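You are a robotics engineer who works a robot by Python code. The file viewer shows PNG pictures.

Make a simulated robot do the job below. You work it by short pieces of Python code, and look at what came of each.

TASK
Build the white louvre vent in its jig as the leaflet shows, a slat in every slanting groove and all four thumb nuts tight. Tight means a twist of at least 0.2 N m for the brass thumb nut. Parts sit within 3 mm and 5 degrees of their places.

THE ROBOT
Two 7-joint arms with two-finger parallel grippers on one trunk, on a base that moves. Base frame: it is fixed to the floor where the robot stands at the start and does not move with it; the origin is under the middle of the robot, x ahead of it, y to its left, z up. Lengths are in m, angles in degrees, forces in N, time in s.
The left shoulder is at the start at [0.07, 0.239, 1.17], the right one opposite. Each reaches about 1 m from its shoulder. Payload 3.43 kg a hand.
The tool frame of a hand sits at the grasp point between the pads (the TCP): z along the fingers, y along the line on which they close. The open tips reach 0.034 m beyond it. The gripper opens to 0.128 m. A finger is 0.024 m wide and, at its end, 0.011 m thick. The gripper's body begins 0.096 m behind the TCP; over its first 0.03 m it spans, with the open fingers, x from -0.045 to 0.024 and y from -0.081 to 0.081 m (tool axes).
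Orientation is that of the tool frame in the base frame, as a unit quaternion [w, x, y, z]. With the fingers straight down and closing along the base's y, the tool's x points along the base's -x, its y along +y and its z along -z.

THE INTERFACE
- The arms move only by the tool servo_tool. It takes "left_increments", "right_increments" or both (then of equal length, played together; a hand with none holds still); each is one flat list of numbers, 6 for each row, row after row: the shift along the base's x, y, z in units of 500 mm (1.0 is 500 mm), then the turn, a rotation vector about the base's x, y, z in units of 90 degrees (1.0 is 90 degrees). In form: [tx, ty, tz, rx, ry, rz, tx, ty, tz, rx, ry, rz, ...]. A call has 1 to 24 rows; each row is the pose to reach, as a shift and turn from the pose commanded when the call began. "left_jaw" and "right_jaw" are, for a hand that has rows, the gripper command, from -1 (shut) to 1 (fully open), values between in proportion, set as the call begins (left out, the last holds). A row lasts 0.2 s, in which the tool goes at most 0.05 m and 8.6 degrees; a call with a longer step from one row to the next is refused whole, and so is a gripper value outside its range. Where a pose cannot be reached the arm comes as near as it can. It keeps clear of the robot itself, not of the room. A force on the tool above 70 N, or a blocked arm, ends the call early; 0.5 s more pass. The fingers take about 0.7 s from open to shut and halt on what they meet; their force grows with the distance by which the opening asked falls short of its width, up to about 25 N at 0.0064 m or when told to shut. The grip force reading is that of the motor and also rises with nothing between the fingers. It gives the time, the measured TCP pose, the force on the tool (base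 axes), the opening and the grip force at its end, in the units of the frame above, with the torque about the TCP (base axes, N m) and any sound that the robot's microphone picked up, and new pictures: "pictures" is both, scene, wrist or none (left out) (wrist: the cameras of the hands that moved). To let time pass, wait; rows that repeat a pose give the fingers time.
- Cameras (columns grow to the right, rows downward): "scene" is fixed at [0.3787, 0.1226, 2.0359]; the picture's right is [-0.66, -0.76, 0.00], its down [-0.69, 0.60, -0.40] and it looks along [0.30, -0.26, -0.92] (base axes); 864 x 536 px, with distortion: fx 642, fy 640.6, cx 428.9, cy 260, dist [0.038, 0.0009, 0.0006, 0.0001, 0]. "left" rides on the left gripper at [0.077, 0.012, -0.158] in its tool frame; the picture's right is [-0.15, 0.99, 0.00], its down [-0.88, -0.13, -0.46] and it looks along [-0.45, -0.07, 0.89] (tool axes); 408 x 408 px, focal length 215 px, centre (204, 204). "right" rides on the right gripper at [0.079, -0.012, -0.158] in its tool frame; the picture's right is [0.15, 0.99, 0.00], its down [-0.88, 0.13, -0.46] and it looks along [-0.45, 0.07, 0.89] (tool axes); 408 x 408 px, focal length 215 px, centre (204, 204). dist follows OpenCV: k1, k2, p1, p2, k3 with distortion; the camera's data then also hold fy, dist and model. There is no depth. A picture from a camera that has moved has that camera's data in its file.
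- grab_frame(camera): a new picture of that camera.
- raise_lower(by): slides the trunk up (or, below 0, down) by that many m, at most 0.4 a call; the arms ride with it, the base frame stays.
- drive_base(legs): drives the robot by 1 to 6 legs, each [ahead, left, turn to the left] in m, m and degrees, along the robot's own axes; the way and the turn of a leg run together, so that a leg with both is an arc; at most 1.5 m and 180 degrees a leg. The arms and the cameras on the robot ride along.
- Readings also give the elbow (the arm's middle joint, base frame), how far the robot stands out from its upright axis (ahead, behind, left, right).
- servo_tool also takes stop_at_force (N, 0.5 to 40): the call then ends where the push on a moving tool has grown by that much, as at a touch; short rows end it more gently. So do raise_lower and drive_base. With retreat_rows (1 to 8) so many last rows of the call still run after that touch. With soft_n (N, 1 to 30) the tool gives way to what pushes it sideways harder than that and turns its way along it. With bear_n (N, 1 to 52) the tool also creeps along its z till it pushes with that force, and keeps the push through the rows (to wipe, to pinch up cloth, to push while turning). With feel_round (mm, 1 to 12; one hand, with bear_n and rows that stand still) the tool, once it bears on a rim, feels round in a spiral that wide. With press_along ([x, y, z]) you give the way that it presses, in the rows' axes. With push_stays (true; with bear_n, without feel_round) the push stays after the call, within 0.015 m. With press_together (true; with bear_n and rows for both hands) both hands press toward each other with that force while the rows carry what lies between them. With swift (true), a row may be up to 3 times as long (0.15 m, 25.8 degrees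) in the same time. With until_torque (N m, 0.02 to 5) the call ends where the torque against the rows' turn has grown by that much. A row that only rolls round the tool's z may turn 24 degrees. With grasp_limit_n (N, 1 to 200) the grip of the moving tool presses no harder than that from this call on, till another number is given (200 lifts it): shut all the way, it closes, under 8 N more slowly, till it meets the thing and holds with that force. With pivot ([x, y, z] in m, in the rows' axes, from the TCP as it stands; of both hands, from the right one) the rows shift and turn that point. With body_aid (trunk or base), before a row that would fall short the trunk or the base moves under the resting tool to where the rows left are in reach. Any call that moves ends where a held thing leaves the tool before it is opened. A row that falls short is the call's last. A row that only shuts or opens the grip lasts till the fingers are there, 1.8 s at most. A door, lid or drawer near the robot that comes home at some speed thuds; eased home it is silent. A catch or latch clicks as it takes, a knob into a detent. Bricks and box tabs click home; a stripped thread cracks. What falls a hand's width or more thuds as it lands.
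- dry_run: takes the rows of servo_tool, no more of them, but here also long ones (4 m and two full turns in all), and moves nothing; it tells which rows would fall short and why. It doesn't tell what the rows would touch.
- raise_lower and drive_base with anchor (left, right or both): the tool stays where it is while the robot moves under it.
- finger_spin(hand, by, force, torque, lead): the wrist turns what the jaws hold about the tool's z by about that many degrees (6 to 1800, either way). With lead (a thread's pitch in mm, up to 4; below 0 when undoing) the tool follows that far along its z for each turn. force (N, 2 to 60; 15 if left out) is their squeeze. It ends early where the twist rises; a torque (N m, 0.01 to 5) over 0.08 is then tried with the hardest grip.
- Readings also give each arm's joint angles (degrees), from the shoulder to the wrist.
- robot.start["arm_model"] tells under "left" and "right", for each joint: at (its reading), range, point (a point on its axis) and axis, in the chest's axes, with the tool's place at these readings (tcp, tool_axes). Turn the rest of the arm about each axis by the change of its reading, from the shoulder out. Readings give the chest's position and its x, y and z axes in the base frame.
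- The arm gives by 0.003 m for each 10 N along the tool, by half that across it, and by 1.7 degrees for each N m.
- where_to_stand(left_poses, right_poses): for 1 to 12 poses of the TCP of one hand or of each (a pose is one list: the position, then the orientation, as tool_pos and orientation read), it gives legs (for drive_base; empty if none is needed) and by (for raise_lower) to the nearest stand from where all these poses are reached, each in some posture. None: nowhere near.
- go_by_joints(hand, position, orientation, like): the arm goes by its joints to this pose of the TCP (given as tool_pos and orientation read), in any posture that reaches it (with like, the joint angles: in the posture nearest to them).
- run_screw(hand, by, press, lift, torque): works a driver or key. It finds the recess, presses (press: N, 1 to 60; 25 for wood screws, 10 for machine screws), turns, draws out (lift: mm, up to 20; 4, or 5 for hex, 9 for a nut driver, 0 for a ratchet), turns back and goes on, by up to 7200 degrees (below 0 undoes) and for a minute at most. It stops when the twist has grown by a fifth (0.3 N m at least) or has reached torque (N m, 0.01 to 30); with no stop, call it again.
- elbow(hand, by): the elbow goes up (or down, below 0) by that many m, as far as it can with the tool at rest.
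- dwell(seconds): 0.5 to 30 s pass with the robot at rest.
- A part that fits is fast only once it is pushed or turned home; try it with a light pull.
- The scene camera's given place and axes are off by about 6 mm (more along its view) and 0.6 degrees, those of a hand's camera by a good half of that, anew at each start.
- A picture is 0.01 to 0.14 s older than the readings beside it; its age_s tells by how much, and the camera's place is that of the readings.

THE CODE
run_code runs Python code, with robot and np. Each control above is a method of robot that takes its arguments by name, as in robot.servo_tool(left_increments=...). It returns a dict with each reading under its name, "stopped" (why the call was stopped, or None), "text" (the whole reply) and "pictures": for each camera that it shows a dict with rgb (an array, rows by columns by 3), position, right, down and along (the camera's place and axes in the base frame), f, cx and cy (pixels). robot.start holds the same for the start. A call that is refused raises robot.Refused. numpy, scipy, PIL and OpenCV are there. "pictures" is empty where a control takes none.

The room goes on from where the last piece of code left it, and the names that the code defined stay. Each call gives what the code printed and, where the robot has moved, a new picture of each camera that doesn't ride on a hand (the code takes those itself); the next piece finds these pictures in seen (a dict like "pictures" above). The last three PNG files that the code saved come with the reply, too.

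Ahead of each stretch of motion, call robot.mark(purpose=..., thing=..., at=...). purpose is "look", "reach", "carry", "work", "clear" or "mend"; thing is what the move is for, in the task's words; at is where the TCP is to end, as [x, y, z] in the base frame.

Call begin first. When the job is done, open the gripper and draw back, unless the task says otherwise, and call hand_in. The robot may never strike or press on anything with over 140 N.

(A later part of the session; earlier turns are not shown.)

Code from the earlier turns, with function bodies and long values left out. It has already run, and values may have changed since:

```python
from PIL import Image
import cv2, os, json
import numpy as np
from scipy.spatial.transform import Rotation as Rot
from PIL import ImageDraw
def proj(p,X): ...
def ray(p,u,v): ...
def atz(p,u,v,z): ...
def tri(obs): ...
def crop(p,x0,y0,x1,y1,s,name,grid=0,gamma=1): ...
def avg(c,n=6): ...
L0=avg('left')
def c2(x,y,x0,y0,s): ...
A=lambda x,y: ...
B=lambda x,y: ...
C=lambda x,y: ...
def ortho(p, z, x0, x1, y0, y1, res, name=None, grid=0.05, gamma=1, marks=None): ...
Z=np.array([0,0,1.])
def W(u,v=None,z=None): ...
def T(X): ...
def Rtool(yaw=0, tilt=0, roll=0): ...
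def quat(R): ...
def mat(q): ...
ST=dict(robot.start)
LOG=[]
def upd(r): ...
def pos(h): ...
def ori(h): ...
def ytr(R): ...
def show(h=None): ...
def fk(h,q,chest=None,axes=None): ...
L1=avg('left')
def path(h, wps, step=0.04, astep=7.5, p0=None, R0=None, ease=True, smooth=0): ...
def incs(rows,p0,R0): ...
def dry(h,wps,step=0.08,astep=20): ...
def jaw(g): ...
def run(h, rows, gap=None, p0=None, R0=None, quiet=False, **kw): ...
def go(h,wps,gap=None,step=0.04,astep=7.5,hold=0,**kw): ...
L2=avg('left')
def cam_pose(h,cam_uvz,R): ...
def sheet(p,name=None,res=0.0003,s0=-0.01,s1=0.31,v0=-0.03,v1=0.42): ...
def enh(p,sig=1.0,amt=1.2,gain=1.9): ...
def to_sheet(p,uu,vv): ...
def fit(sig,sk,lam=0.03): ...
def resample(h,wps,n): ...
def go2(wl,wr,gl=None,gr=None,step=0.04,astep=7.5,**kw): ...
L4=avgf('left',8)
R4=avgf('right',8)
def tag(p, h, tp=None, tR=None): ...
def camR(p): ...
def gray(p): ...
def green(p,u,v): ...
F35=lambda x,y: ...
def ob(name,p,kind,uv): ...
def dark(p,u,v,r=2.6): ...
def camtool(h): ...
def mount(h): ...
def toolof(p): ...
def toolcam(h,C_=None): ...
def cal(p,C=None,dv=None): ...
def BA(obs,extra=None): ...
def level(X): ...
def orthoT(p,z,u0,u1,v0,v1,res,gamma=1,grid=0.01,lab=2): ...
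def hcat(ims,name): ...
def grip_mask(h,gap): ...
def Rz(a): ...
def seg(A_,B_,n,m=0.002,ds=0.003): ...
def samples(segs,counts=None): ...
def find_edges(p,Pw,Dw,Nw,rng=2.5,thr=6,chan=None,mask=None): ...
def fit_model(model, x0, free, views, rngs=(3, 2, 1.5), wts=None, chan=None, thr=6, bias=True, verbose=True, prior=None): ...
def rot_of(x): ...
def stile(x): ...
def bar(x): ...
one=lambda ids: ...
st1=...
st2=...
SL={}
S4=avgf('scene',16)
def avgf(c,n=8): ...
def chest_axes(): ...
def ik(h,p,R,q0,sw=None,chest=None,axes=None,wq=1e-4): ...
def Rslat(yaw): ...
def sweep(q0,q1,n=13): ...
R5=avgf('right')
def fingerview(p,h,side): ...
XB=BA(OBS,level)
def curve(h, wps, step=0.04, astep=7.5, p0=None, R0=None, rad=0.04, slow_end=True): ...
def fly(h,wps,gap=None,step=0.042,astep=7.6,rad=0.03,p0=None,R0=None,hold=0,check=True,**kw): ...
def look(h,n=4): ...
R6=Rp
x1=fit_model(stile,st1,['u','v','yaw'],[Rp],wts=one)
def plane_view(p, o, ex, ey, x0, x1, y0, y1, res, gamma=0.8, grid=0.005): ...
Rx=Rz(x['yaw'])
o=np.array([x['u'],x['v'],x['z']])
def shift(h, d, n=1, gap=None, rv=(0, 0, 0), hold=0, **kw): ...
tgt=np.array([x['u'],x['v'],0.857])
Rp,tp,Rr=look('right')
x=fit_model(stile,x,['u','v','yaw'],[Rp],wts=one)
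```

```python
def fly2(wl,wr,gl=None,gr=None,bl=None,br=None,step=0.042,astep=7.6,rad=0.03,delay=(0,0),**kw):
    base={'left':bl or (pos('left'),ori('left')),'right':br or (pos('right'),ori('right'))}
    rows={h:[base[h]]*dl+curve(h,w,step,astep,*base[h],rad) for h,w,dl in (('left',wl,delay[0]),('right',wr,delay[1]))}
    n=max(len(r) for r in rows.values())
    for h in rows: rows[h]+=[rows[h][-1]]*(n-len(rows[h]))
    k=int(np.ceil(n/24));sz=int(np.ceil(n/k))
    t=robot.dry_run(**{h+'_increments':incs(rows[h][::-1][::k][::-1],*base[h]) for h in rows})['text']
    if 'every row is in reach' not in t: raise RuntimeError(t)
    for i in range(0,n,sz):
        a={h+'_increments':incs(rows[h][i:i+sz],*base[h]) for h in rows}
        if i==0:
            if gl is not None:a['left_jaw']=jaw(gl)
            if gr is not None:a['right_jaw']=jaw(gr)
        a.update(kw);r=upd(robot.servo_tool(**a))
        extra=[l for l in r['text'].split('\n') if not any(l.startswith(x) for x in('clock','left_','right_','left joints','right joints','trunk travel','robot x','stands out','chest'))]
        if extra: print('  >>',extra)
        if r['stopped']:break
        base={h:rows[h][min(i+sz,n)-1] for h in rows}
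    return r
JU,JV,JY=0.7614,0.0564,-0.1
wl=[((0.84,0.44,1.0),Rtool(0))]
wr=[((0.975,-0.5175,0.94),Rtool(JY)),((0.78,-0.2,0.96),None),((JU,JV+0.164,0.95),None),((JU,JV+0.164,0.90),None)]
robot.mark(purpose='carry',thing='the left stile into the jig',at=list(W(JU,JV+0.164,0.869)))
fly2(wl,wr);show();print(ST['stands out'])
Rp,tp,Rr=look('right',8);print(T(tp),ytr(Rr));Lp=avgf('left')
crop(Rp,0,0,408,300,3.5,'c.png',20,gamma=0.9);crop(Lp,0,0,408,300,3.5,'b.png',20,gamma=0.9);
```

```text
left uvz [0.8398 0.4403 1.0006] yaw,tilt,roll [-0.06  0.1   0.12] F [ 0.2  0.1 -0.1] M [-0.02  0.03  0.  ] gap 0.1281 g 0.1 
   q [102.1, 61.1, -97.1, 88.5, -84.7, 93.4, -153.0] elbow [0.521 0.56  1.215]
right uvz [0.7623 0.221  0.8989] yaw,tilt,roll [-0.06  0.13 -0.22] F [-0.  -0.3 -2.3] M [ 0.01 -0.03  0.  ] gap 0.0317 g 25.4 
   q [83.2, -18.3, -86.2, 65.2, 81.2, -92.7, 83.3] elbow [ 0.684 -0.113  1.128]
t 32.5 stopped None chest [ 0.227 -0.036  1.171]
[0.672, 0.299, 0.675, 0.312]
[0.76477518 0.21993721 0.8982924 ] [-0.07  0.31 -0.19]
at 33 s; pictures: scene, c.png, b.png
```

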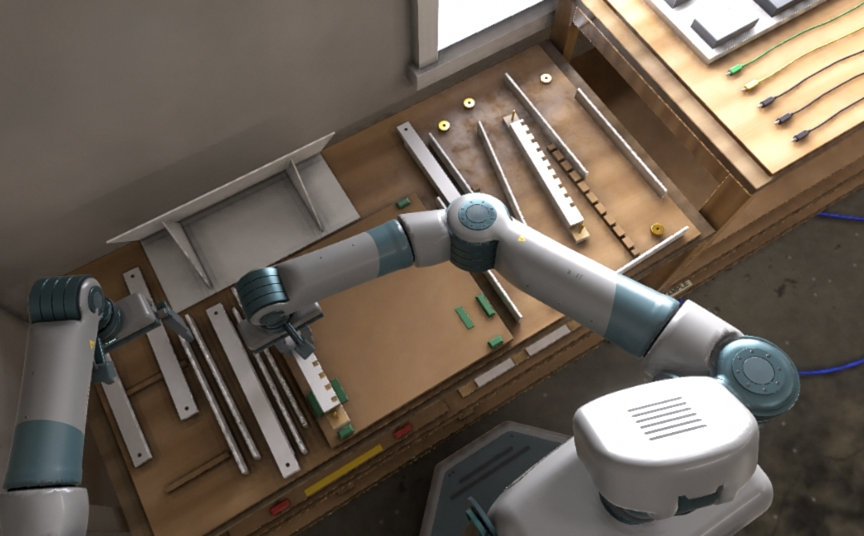

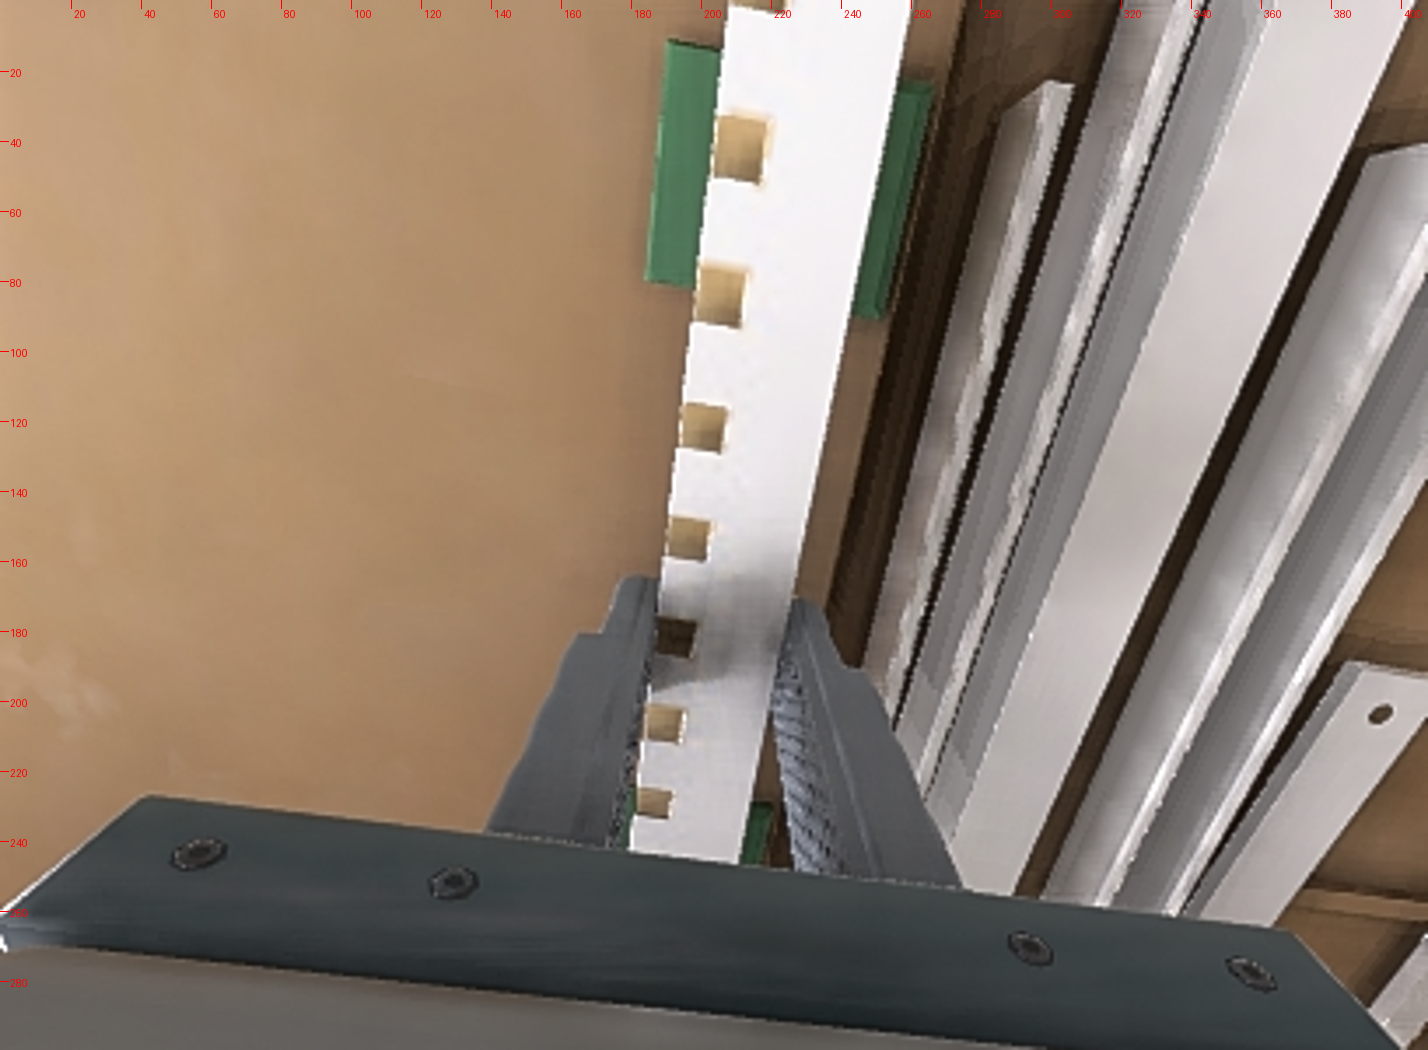

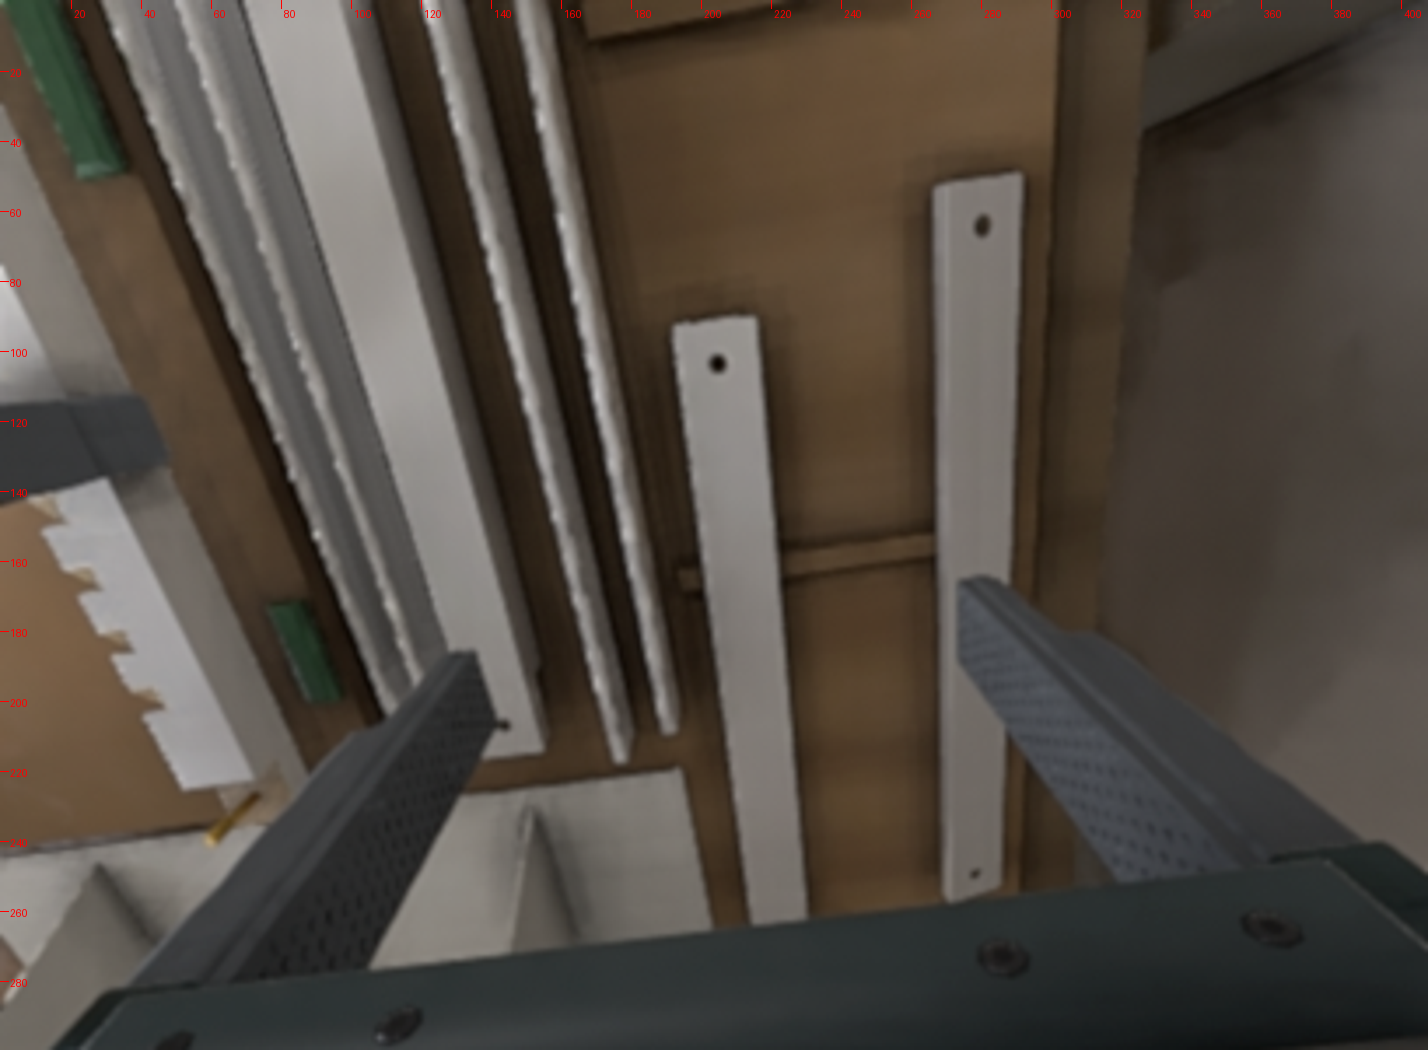

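```python
gch=lambda f:(f[...,1]-f[...,0])*1.5
def jig(x):
    sg=[]
    for a in(1,-1):
        for b in(1,-1):
            c=np.array([a*x['du'],b*x['dv'],0]);l,w=x['bl']/2,x['bw']/2
            for k in(1,-1):
                sg.append(seg(c+[-l,k*w,0],c+[l,k*w,0],(0,k,0),0.004,0.004));sg.append(seg(c+[k*l,-w,0],c+[k*l,w,0],(k,0,0),0.003,0.003))
    return sg,np.array([x['u'],x['v'],x['z']]),rot_of(x)
JG=fit_model(jig,dict(u=JU,v=JV,z=0.827,yaw=-0.1,du=0.1052,dv=0.14,bl=0.05,bw=0.015),['u','v','z','yaw','du','dv','bl','bw'],[S4,L1,L2,L4,R5],chan=gch,wts=one,bias=False)
def maskpoly(p,pts,dil=3):
    m=np.zeros(p['rgb'].shape[:2],np.uint8);cv2.fillConvexPoly(m,cv2.convexHull(np.round(proj(cal(p),W(pts))).astype(np.int32)),1)
    return cv2.dilate(m,np.ones((2*dil+1,2*dil+1)))>0
def boxpts(x,L,w,h): return np.array([x['u'],x['v'],x['z']])+np.array([[a*L/2,b*w/2,-c*h] for a in(1,-1) for b in(1,-1) for c in(0,1)])@rot_of(x).T
t_=T(tp)
xs=fit_model(stile,dict(st2,u=t_[0]-0.001,v=t_[1],z=t_[2]-0.015,yaw=-0.1,pitch=0,w=0.032,m=0.0098,L=0.278),['u','v','z','yaw','pitch'],[Rp],wts=one)
q=dict(Rp);q['mask']=Rp['mask']|maskpoly(Rp,boxpts(xs,0.34,0.032,0.03),2)
xj=fit_model(jig,JG,['u','v'],[q],chan=gch,wts=one,bias=False)
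print('hole',T(atz(cal(Rp),*dark(Rp,*F35(1380,714)),0.828)),T(XB['cov2_n']))
Sx=avgf('scene');Sx['mask']=maskpoly(Sx,np.array([[0.72,0.1,0.88],[0.72,0.3,0.88],[1.0,0.1,0.88],[1.0,0.3,0.88]]))
fit_model(stile,xs,['u','v'],[Sx],wts=one);fit_model(stile,xs,['u','v','z'],[Sx,Lp],wts=one)
hcat([orthoT(Rp,0.827,0.6,0.72,0.17,0.27,0.00015,0.9,0.005),orthoT(Sx,0.827,0.56,0.72,0.17,0.27,0.00015,0.9,0.005),orthoT(L2,0.83,0.8,0.96,-0.16,-0.06,0.00015,0.9,0.005)],'a.png')
```

```text
{'u': 0.762, 'v': 0.0565, 'z': 0.827, 'yaw': -0.1, 'du': 0.105, 'dv': 0.1401, 'bl': 0.0494, 'bw': 0.015} bias [ 0. -0. -0.  0.  0.] n [120, 120, 90, 47, 23] med 0.12
{'u': 0.7634, 'v': 0.22, 'z': 0.8831, 'yaw': -0.2, 'pitch': -0.47} bias [0.07] n [62] med 0.1
{'u': 0.7639, 'v': 0.0561} bias [0.] n [17] med 0.13
hole [0.77697882 0.45202634 0.828     ] [0.77433408 0.45182782 0.82803884]
{'u': 0.7612, 'v': 0.2203} bias [0.13] n [48] med 0.09
{'u': 0.7619, 'v': 0.2199, 'z': 0.884} bias [0.38 0.12] n [48, 70] med 0.13
at 33 s; pictures: none, as the robot has not moved
```

```python
def rel(h,rows,gap=None,**kw):
    # rows: list of (shift uvz, rotvec deg in bench axes), all from the commanded pose
    inc=[]
    for d,rv in rows: inc+=list(W(np.array(d,float))/0.5)+list(W(np.array(rv,float))/90)
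    a={h+'_increments':[float(x) for x in inc]}
    if gap is not None:a[h+'_jaw']=jaw(gap)
    a.update(kw);r=upd(robot.servo_tool(**a));LOG.append((h,r['text']))
    extra=[l for l in r['text'].split('\n') if not any(l.startswith(x) for x in('clock','left_','right_','left joints','right joints','trunk travel','robot x','stands out','chest'))]
    if extra: print('  >>',extra)
    return r
d=np.array([0.0006,0.0003,0]);rv=(0,0.4,0.1)
rel('right',[(d+[0,0,-z],rv) for z in (0.006,0.012,0.017,0.021,0.025,0.028,0.031,0.034)],stop_at_force=7);show('right')
Rp,tp,Rr=look('right',6);print(T(tp),ytr(Rr));Lp=avgf('left');Sx=avgf('scene')
Sx['mask']=maskpoly(Sx,np.array([[0.74,0.1,0.855],[0.74,0.3,0.855],[1.0,0.1,0.855],[1.0,0.3,0.855]]))
xs=fit_model(stile,dict(xs,u=0.762,v=0.2205,z=T(tp)[2]-0.015,pitch=0),['u','v','z','yaw','pitch'],[Sx,Lp],wts=one)
crop(Rp,0,0,408,300,3.5,'c.png',20,gamma=0.9);crop(Sx,230,250,380,460,5,'b.png',20,gamma=0.8);
```

```text
>> ["stopped in row 8 (right hand): the force on the tool changed by as much as was asked; the commanded pose now lies on the row's line, as far along as the tool got"]
right uvz [0.7642 0.2212 0.8743] yaw,tilt,roll [-0.06 -0.21 -0.25] F [-0.8 -0.7 -0.2] M [-0.04 -0.07 -0.01] gap 0.0317 g 24.8 
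   q [80.9, -18.6, -87.1, 63.8, 79.7, -91.4, 82.3] elbow [ 0.68  -0.111  1.108]
t 34.9 stopped stopped in row 8 (right hand): the force on the tool changed by as much as was asked; the commanded pose now lies on the row's line, as far along as the tool got chest [ 0.227 -0.036  1.171]
[0.76365945 0.22137994 0.87361312] [-0.11 -0.1  -0.27]
{'u': 0.7623, 'v': 0.2211, 'z': 0.8596, 'yaw': 0.02, 'pitch': -0.1} bias [0.36 0.14] n [55, 88] med 0.09
at 35 s; pictures: scene, c.png, b.png
```

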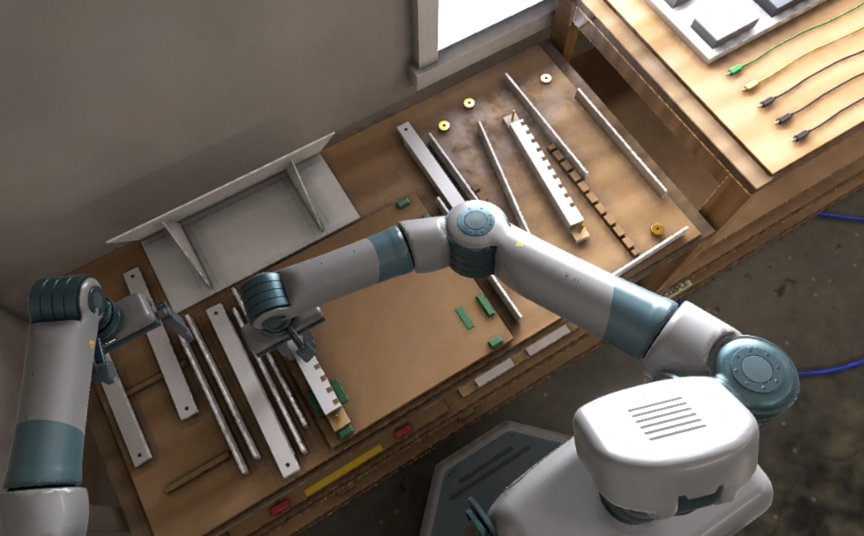

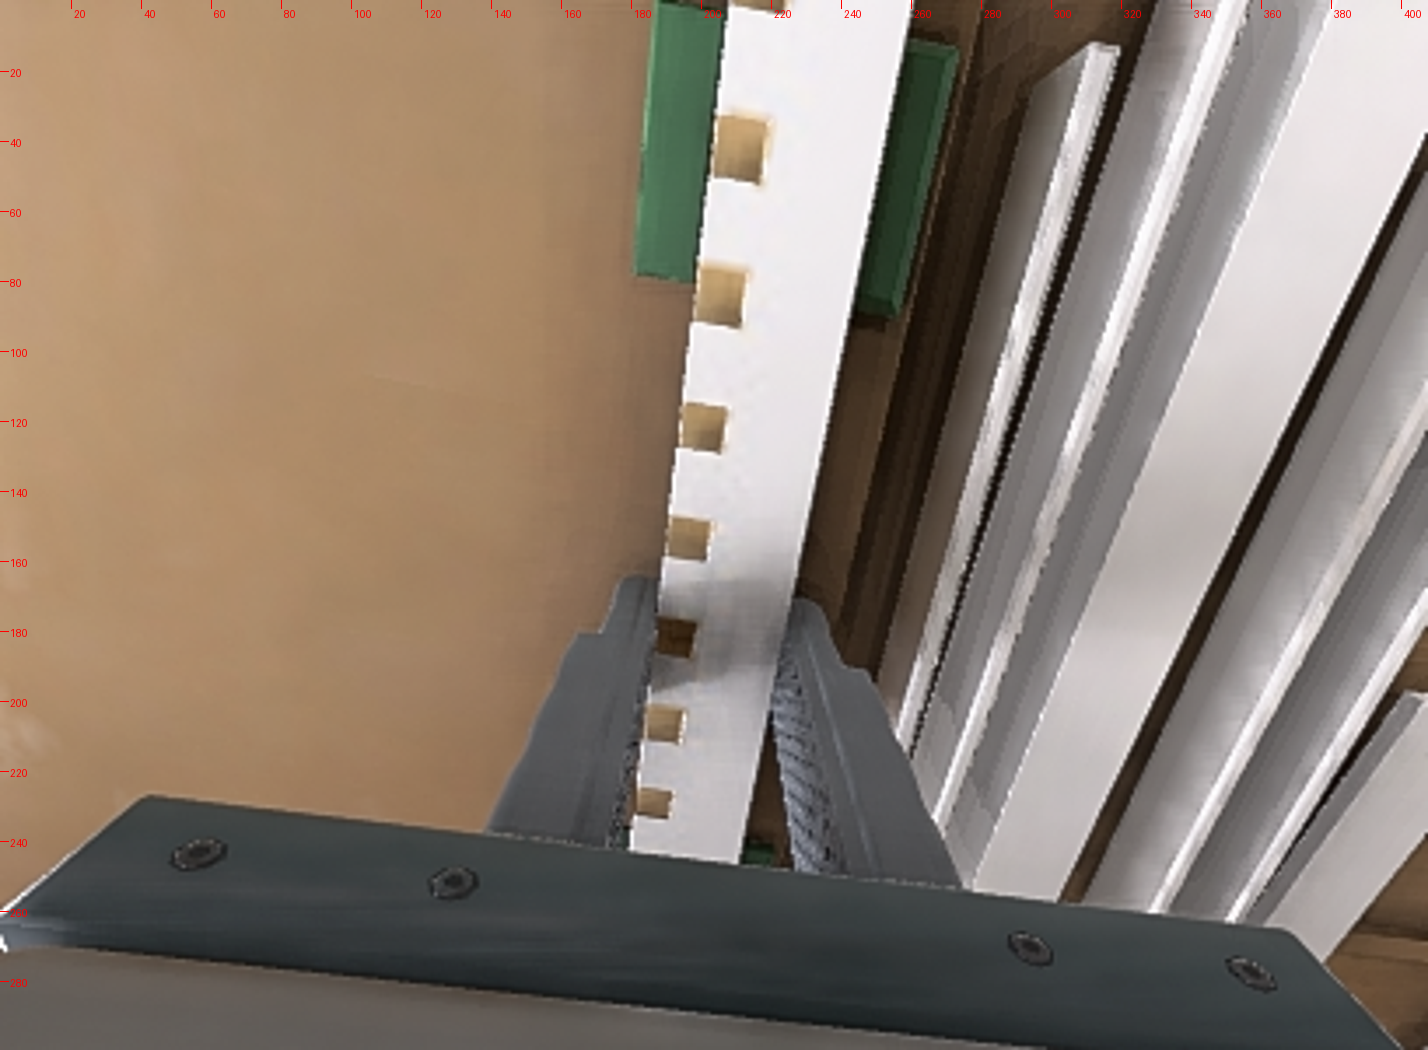

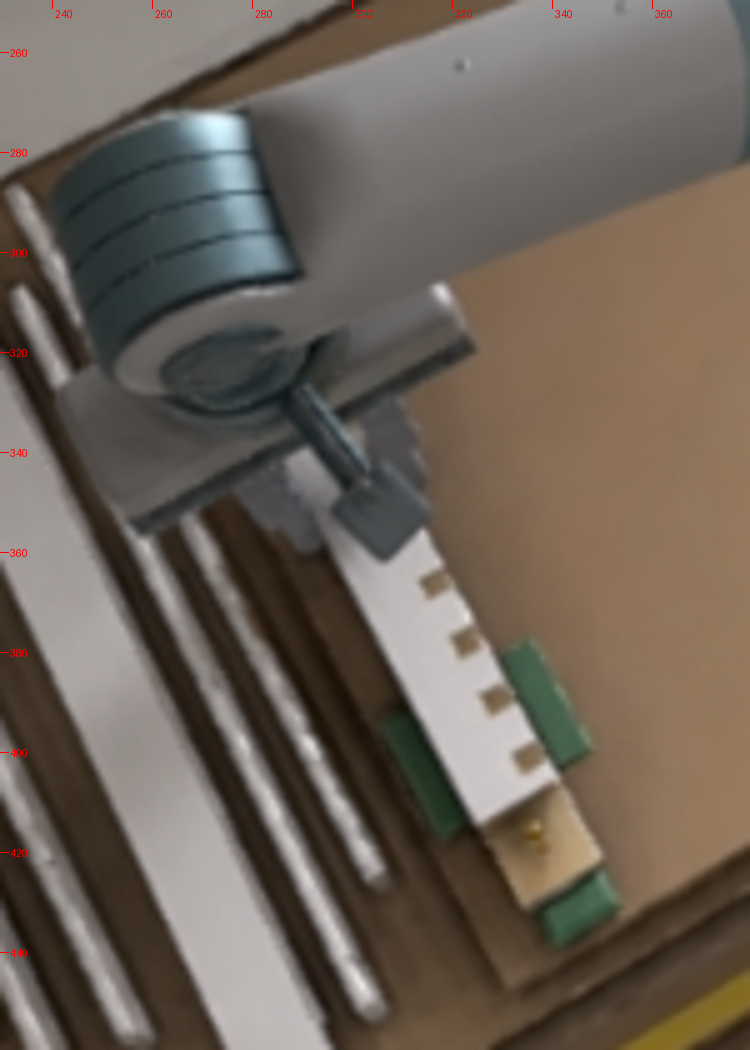

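```python
lum=lambda f:f[...,0]*0.6+f[...,1]*0.4
JB=fit_model(bar,dict(u=0.762,v=0.0565,z=0.825,yaw=-0.1,L=0.38,w=0.40),['u','v','z','yaw','L','w'],[S4,L1,L2,L4,R5,R4,L0],chan=lum,wts=one,bias=False,thr=4)
# height of slat G from its side face in the close picture
g=SL['G'];Rx=Rz(g['yaw']);xg=fit_model(bar,g,['u','v','yaw'],[R6],rngs=(2.5,1.5))
o=np.array([xg['u'],xg['v'],0.841])+Rx@[0,-0.003,0]
im1=plane_view(R6,o,Rx[:,0],Z,0.06,0.17,-0.045,0.01,0.00012)
xs_=xs;o=np.array([xs['u'],xs['v']+0.016,xs['z']])
im2=plane_view(Lp,o,[1,0,0],Z,-0.07,0.04,-0.045,0.01,0.00012)
hcat([im1,im2],'a.png')
crop(Lp,0,0,130,250,5,'b.png',20,gamma=0.7);
```

```text
{'u': 0.7617, 'v': 0.0566, 'z': 0.8258, 'yaw': -0.1, 'L': 0.3801, 'w': 0.4008} bias [-0.  0.  0.  0. -0.  0. -0.] n [400, 228, 305, 151, 42, 56, 193] med 0.14
{'u': 0.8734, 'v': -0.3187, 'yaw': -12.36} bias [0.03] n [48] med 0.04
at 35 s; pictures: a.png, b.png
```

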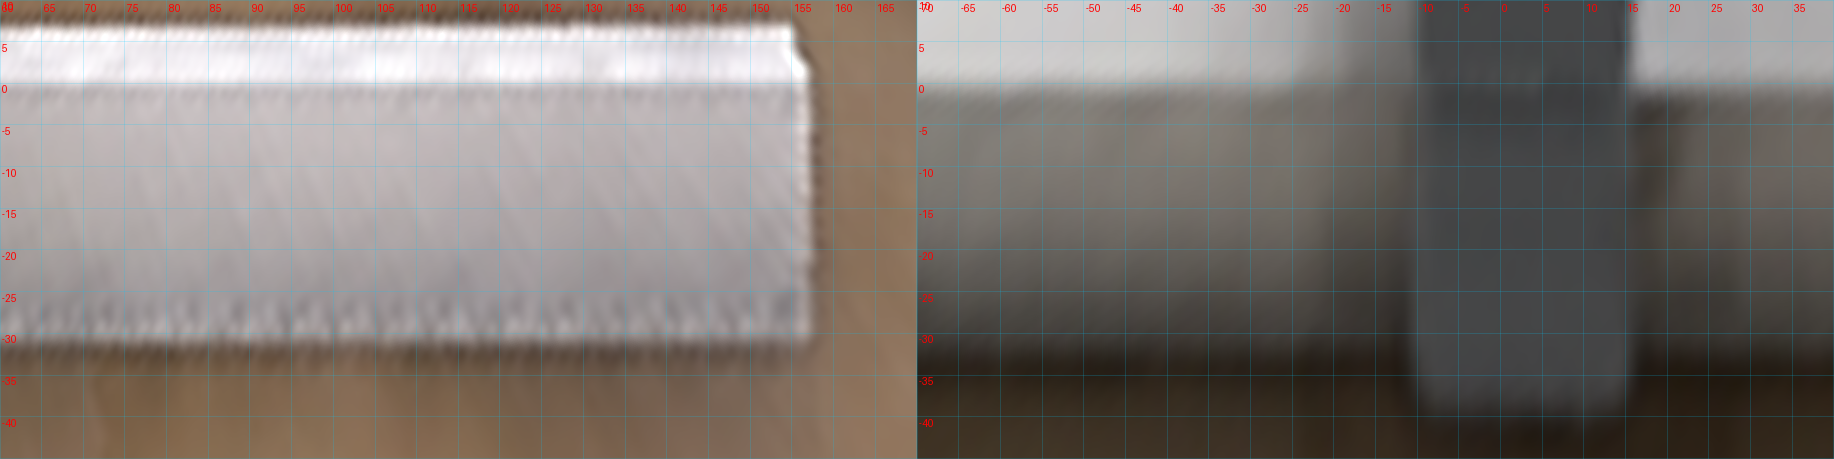

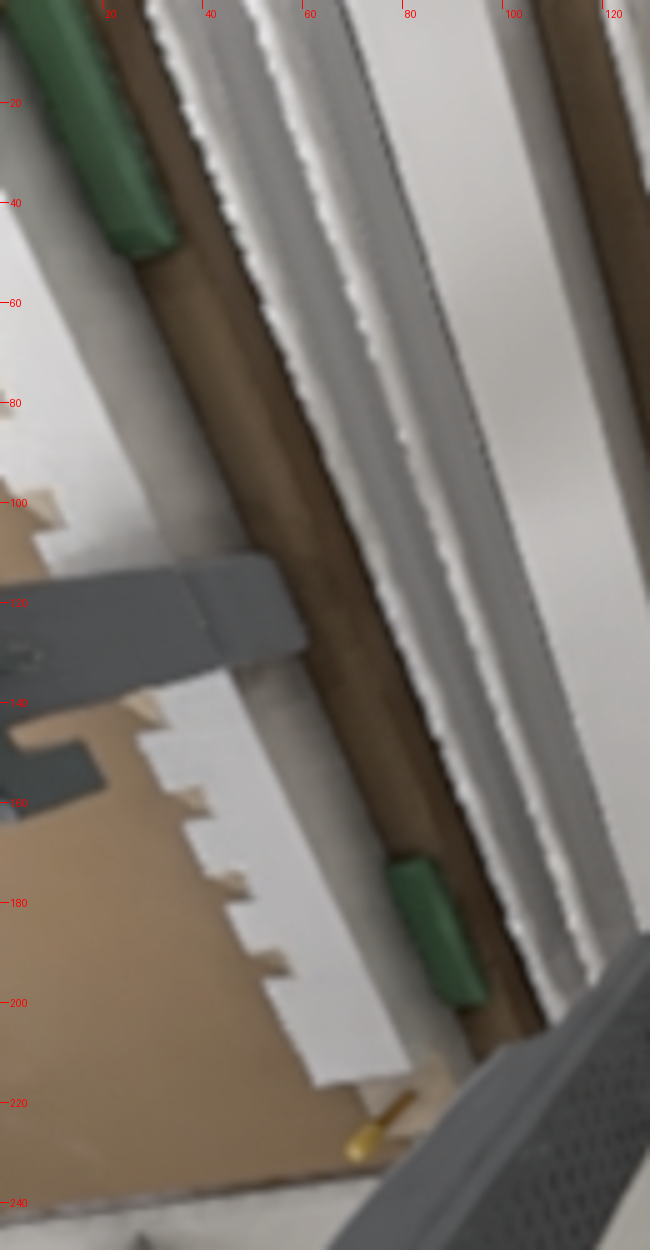

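```python
robot.mark(purpose='clear',thing='the left stile',at=list(W(JU,JV+0.164,0.93)))
shift('right',(0,0,0),gap=0.045)
Lp=avgf('left');Sx=avgf('scene');Sx['mask']=maskpoly(Sx,np.array([[0.74,0.1,0.855],[0.74,0.3,0.855],[1.0,0.1,0.855],[1.0,0.3,0.855]]))
xs=fit_model(stile,xs,['u','v','z','yaw','pitch'],[Sx,Lp],wts=one)
robot.mark(purpose='reach',thing='the stile for the right of the jig',at=list(W(st1['u'],st1['v'],0.857)))
t_=T(pos('right'))
fly('right',[((t_[0],t_[1],0.945),None),((0.80,-0.1,0.96),Rtool(-4)),((st1['u'],st1['v'],0.93),Rtool(-7.16)),((st1['u'],st1['v'],0.858),None)]);show('right')
shift('right',(0,0,0),gap=0);show('right')
Rp,tp,Rr=look('right',6);print(T(tp),ytr(Rr));Lp=avgf('left');Sx=avgf('scene',12)
x=fit_model(stile,dict(st1,pitch=0,w=0.032,m=0.0098,L=0.278),['u','v','z','yaw','pitch'],[Rp],wts=one)
STL=fit_model(stile,xs,['u','v','z','yaw','pitch'],[Sx,Lp],wts=one)
crop(Rp,0,0,408,300,3.5,'c.png',20,gamma=1.2);crop(Sx,230,250,380,460,5,'b.png',20,gamma=0.8);
```

```text
{'u': 0.7624, 'v': 0.2213, 'z': 0.8595, 'yaw': 0.11, 'pitch': -0.19} bias [0.35 0.1 ] n [55, 83] med 0.1
  >> ["right joints allow a turn about the tool's z of: [120.0, -220.0]"]
right uvz [ 0.8448 -0.4078  0.8564] yaw,tilt,roll [-7.1   0.23 -0.22] F [1.  0.5 0.1] M [-0.03 -0.01  0.01] gap 0.0447 g 0.1 
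   q [74.8, 53.7, -79.2, 95.3, 80.5, -88.9, 48.1] elbow [ 0.564 -0.609  1.108]
t 40.7 stopped None chest [ 0.225 -0.039  1.173]
right uvz [ 0.8448 -0.4079  0.8565] yaw,tilt,roll [-7.1   0.23 -0.22] F [1.5 0.2 0.9] M [0.09 0.03 0.  ] gap 0.0319 g 24.9 
   q [74.8, 53.7, -79.2, 95.3, 80.5, -88.9, 48.1] elbow [ 0.564 -0.609  1.108]
t 41.3 stopped None chest [ 0.225 -0.039  1.173]
[ 0.84551032 -0.40697597  0.85619847] [-7.1   0.36 -0.11]
{'u': 0.8454, 'v': -0.4067, 'z': 0.8403, 'yaw': -7.17, 'pitch': 0.06} bias [0.06] n [65] med 0.12
{'u': 0.7619, 'v': 0.2211, 'z': 0.859, 'yaw': -0.13, 'pitch': 0.17} bias [0.26 0.15] n [143, 85] med 0.07
at 41 s; pictures: scene, c.png, b.png
```

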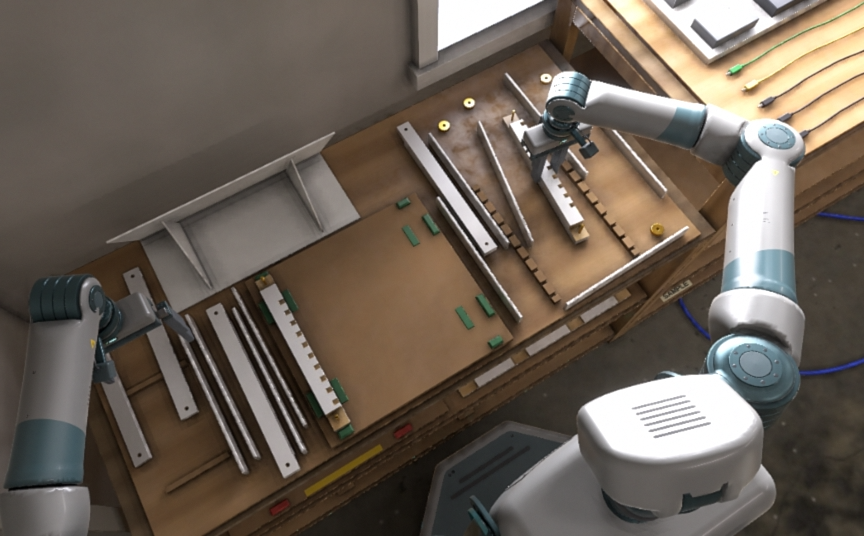

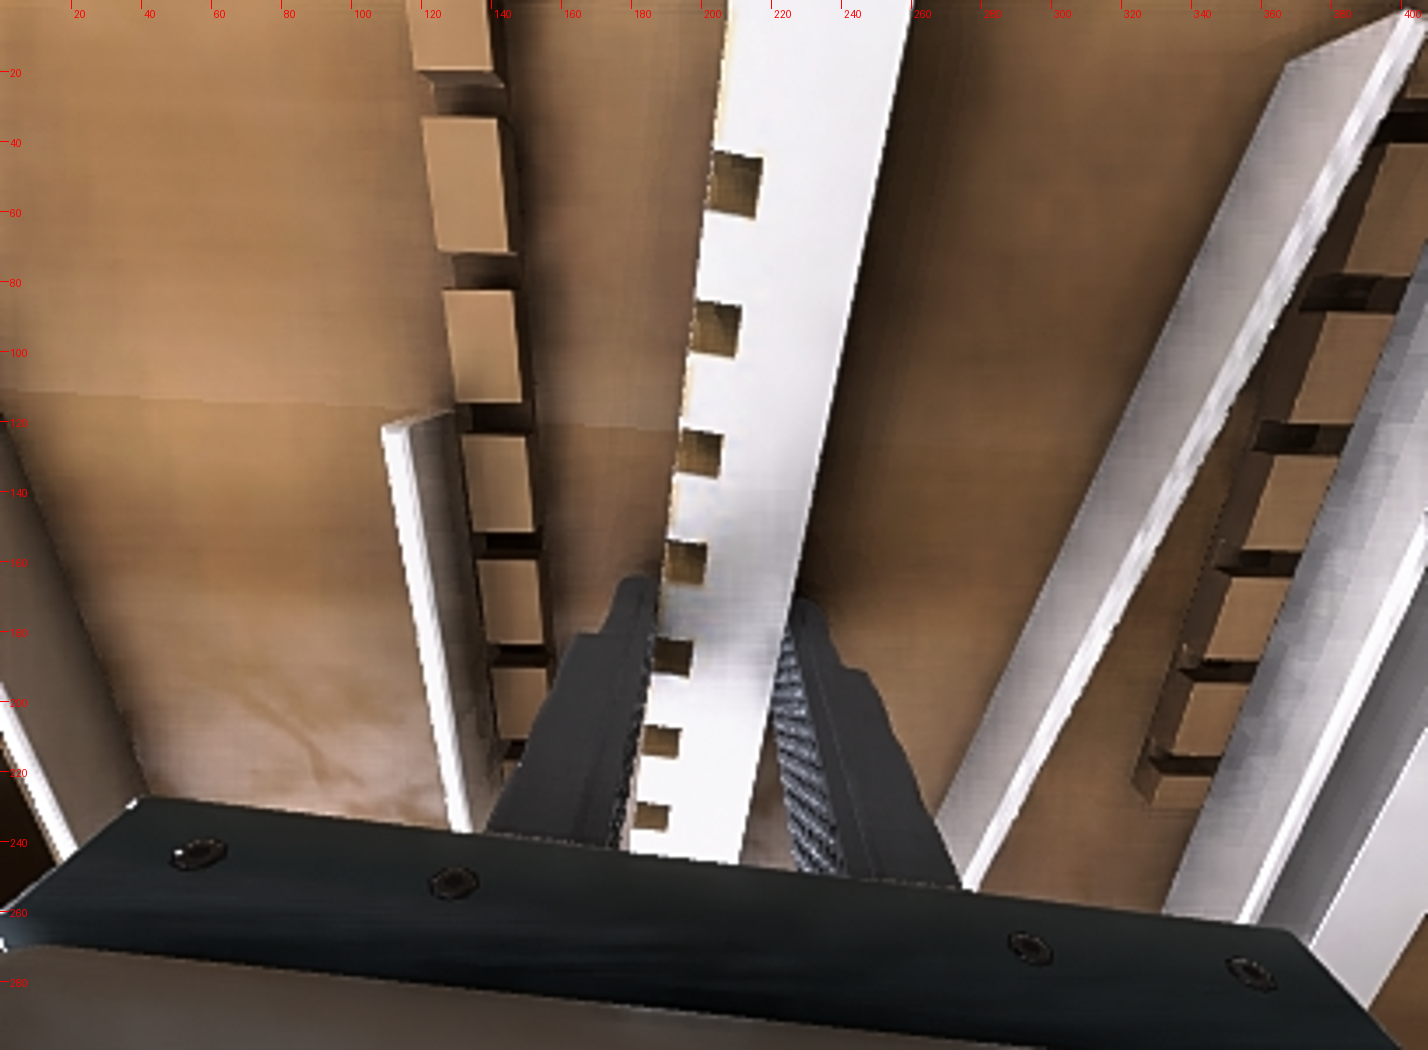

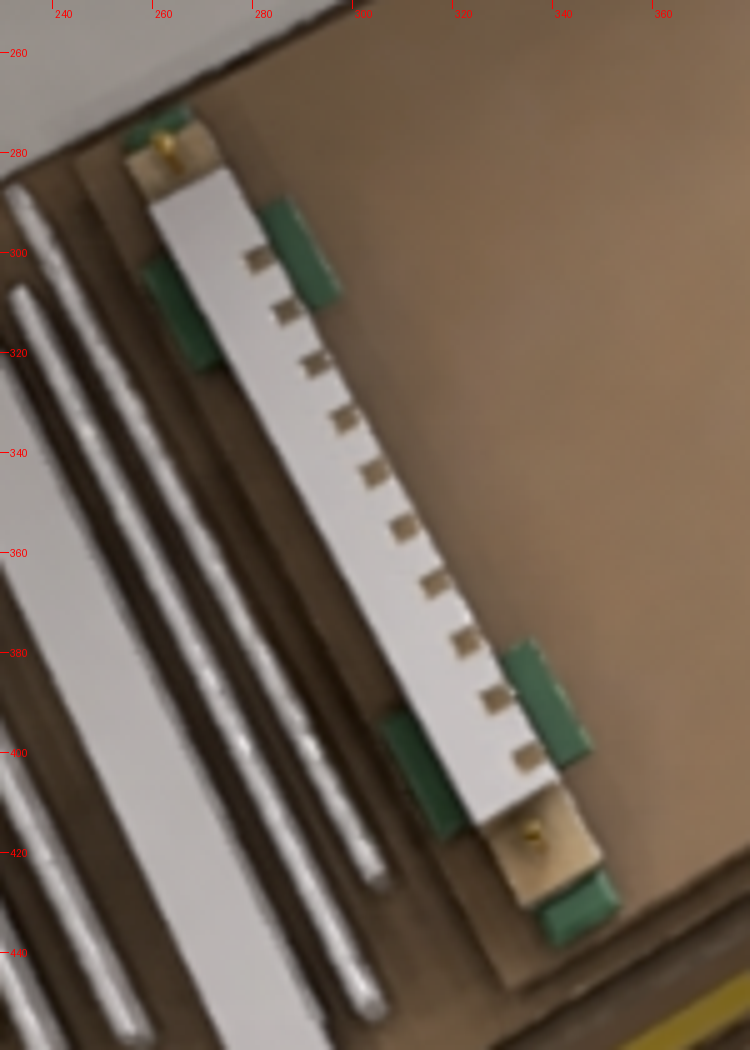

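```python
JU,JV=0.7618,0.0566
robot.mark(purpose='carry',thing='the right stile into the jig',at=list(W(JU,JV-0.164,0.874)))
t_=T(pos('right'))
fly('right',[((t_[0],t_[1],0.945),None),((0.78,-0.27,0.96),Rtool(86)),((JU,JV-0.1643,0.955),Rtool(179.9,0.3)),((JU,JV-0.1643,0.902),None)],rad=0.025);show('right')
Rp,tp,Rr=look('right',8);print(T(tp),ytr(Rr));t_=T(tp)
xs=fit_model(stile,dict(x,u=t_[0],v=t_[1],z=t_[2]-0.016,yaw=179.9,pitch=0),['u','v','z','yaw','pitch'],[Rp],wts=one)
q=dict(Rp);q['mask']=Rp['mask']|maskpoly(Rp,boxpts(xs,0.34,0.032,0.032),2)
xj=fit_model(jig,JG,['u','v'],[q],chan=gch,wts=one,bias=False)
Sx=avgf('scene');fit_model(stile,xs,['u','v','yaw'],[Sx],wts=one)
crop(Rp,0,0,408,300,3.5,'c.png',20,gamma=1.0);
```

```text
Traceback (most recent call last):
  File "code40", line 5, in <module>
    fly('right',[((t_[0],t_[1],0.945),None),((0.78,-0.27,0.96),Rtool(86)),((JU,JV-0.1643,0.955),Rtool(179.9,0.3)),((JU,JV-0.1643,0.902),None)],rad=0.025);show('right')
    ~~~^^^^^^^^^^^^^^^^^^^^^^^^^^^^^^^^^^^^^^^^^^^^^^^^^^^^^^^^^^^^^^^^^^^^^^^^^^^^^^^^^^^^^^^^^^^^^^^^^^^^^^^^^^^^^^^^^^^^^^^^^^^^^^^^^^^^^^^^^^^^^^^^^^
  File "code32", line 20, in fly
    if 'every row is in reach' not in t: raise RuntimeError(t)
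                                         ^^^^^^^^^^^^^^^^^^^^^
RuntimeError: right hand would fall short: row 14, 15 (row 14: joint 3, 7 at its end (1 is at the shoulder); short by 0.005 m and 71.0 degrees; another posture of the arm reaches the last pose; with body_aid the robot looks for a place from which the rows are in reach)
at 41 s; pictures: scene
```

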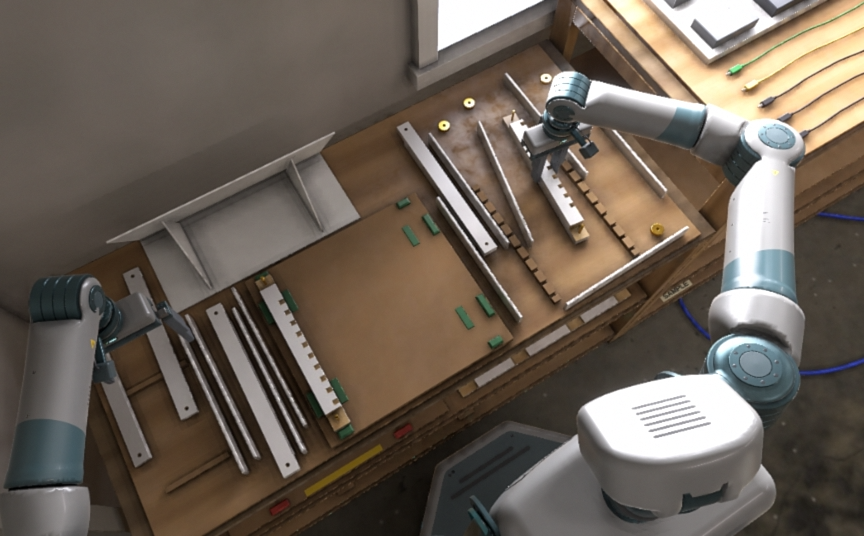

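```python
def incs(rows,p0,R0):
    out=[];prev=np.zeros(3)
    for p,R in rows:
        rv=np.degrees(Rot.from_matrix(R@R0.T).as_rotvec());a=np.linalg.norm(rv)
        if a>1e-6:
            alt=rv*(a-360)/a
            if np.linalg.norm(alt-prev)<np.linalg.norm(rv-prev):rv=alt
        prev=rv;out+=list((p-p0)/0.5)+list(rv/90)
    return [float(x) for x in out]
t_=T(pos('right'))
fly('right',[((t_[0],t_[1],0.945),None),((0.78,-0.27,0.96),Rtool(86)),((JU,JV-0.1643,0.955),Rtool(179.9,-0.3)),((JU,JV-0.1643,0.902),None)],rad=0.025);show('right')
Rp,tp,Rr=look('right',8);print(T(tp),ytr(Rr));t_=T(tp)
xs=fit_model(stile,dict(x,u=t_[0],v=t_[1],z=t_[2]-0.016,yaw=179.9,pitch=0),['u','v','z','yaw','pitch'],[Rp],wts=one)
q=dict(Rp);q['mask']=Rp['mask']|maskpoly(Rp,boxpts(xs,0.34,0.032,0.032),2)
xj=fit_model(jig,JG,['u','v'],[q],chan=gch,wts=one,bias=False)
Sx=avgf('scene');fit_model(stile,xs,['u','v','yaw'],[Sx],wts=one)
crop(Rp,0,0,408,300,3.5,'c.png',20,gamma=1.0);
```

```text
>> ["right joints allow a turn about the tool's z of: [190.0, -150.0]"]
  >> ["right joints allow a turn about the tool's z of: [270.0, -70.0]"]
right uvz [ 0.7635 -0.1074  0.9037] yaw,tilt,roll [179.6   -0.2   -0.36] F [-0.6  0.4 -1. ] M [ 0.    0.   -0.02] gap 0.0319 g 25.1 
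   q [81.0, 26.3, -83.0, 110.2, 83.3, -95.8, -96.3] elbow [ 0.688 -0.437  1.114]
t 48.3 stopped None chest [ 0.226 -0.038  1.172]
[ 0.76358859 -0.10917731  0.90479189] [179.57  -0.29  -0.45]
{'u': 0.7639, 'v': -0.1098, 'z': 0.8885, 'yaw': 179.45, 'pitch': -0.2} bias [0.06] n [63] med 0.11
{'u': 0.762, 'v': 0.0564} bias [0.] n [20] med 0.14
{'u': 0.7633, 'v': -0.1096, 'yaw': 179.56} bias [0.22] n [120] med 0.14
at 48 s; pictures: scene, c.png
```

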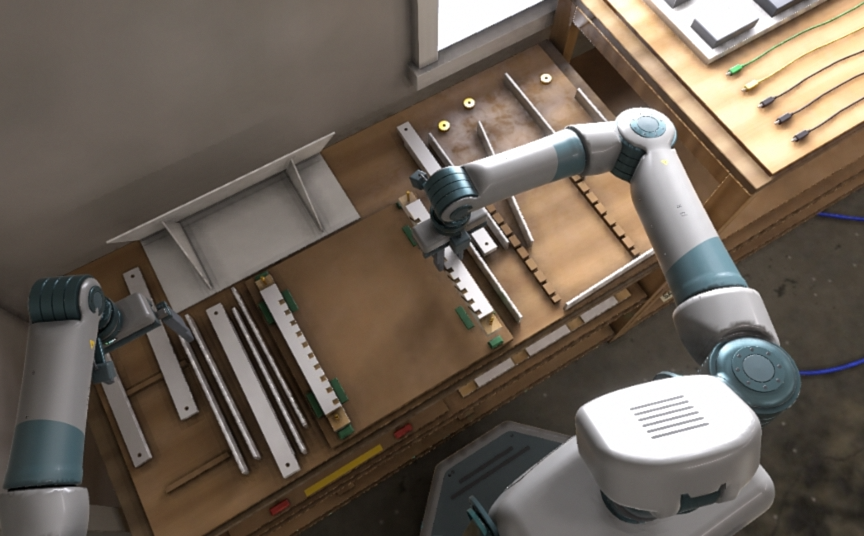

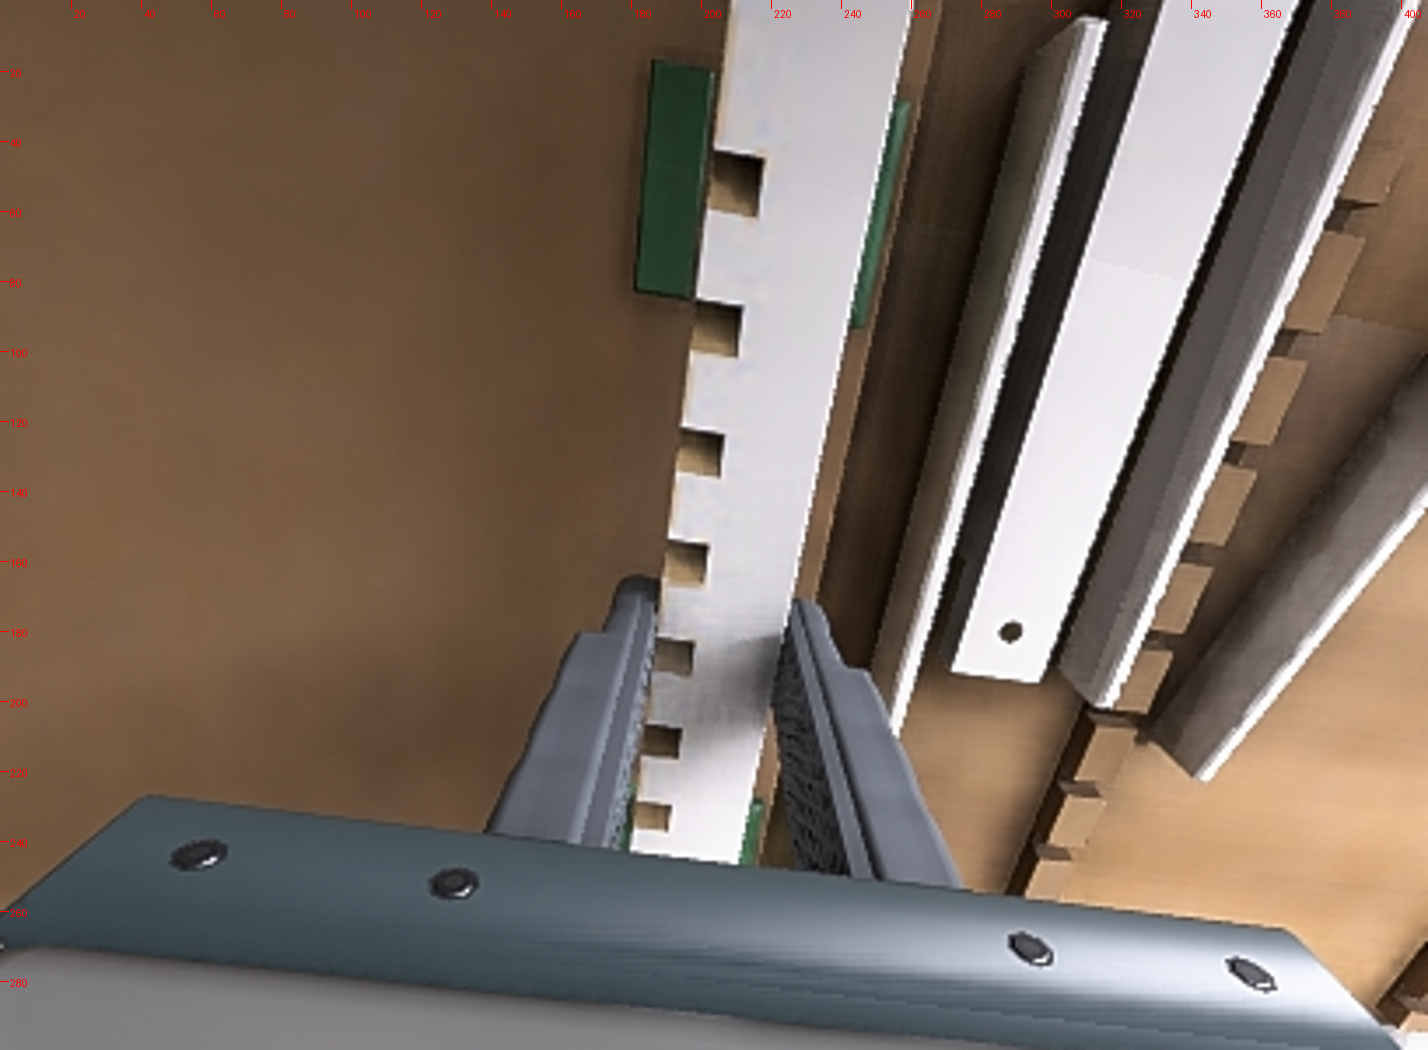

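```python
d=np.array([-0.0017,0.002,0]);rv=(0.35,-0.15,0.4)
rel('right',[(d+[0,0,-z],rv) for z in (0.006,0.012,0.017,0.021,0.025,0.028,0.031,0.034)],stop_at_force=7);show('right')
Rp,tp,Rr=look('right',6);print(T(tp),ytr(Rr));t_=T(tp)
xs=fit_model(stile,dict(xs,u=t_[0],v=t_[1],z=t_[2]-0.016,yaw=179.9,pitch=0),['u','v','z','yaw','pitch'],[Rp],wts=one)
Sx=avgf('scene');fit_model(stile,dict(xs,z=0.859),['u','v','yaw'],[Sx],wts=one)
crop(Rp,0,0,408,300,3.5,'c.png',20,gamma=1.0);
```

```text
>> ["stopped in row 8 (right hand): the force on the tool changed by as much as was asked; the commanded pose now lies on the row's line, as far along as the tool got"]
right uvz [ 0.7593 -0.1069  0.8738] yaw,tilt,roll [179.94  -0.23  -0.02] F [-1.3 -0.   0. ] M [ 0.02 -0.05 -0.03] gap 0.0319 g 24.8 
   q [78.4, 26.3, -84.4, 109.9, 80.3, -93.8, -97.0] elbow [ 0.685 -0.437  1.094]
t 50.8 stopped stopped in row 8 (right hand): the force on the tool changed by as much as was asked; the commanded pose now lies on the row's line, as far along as the tool got chest [ 0.225 -0.038  1.172]
[ 0.7605957  -0.10558273  0.87437006] [179.98  -0.34  -0.01]
{'u': 0.7608, 'v': -0.106, 'z': 0.8583, 'yaw': 179.91, 'pitch': -0.15} bias [0.07] n [63] med 0.13
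{'u': 0.7609, 'v': -0.1071, 'yaw': 179.92} bias [0.13] n [120] med 0.09
at 51 s; pictures: scene, c.png
```

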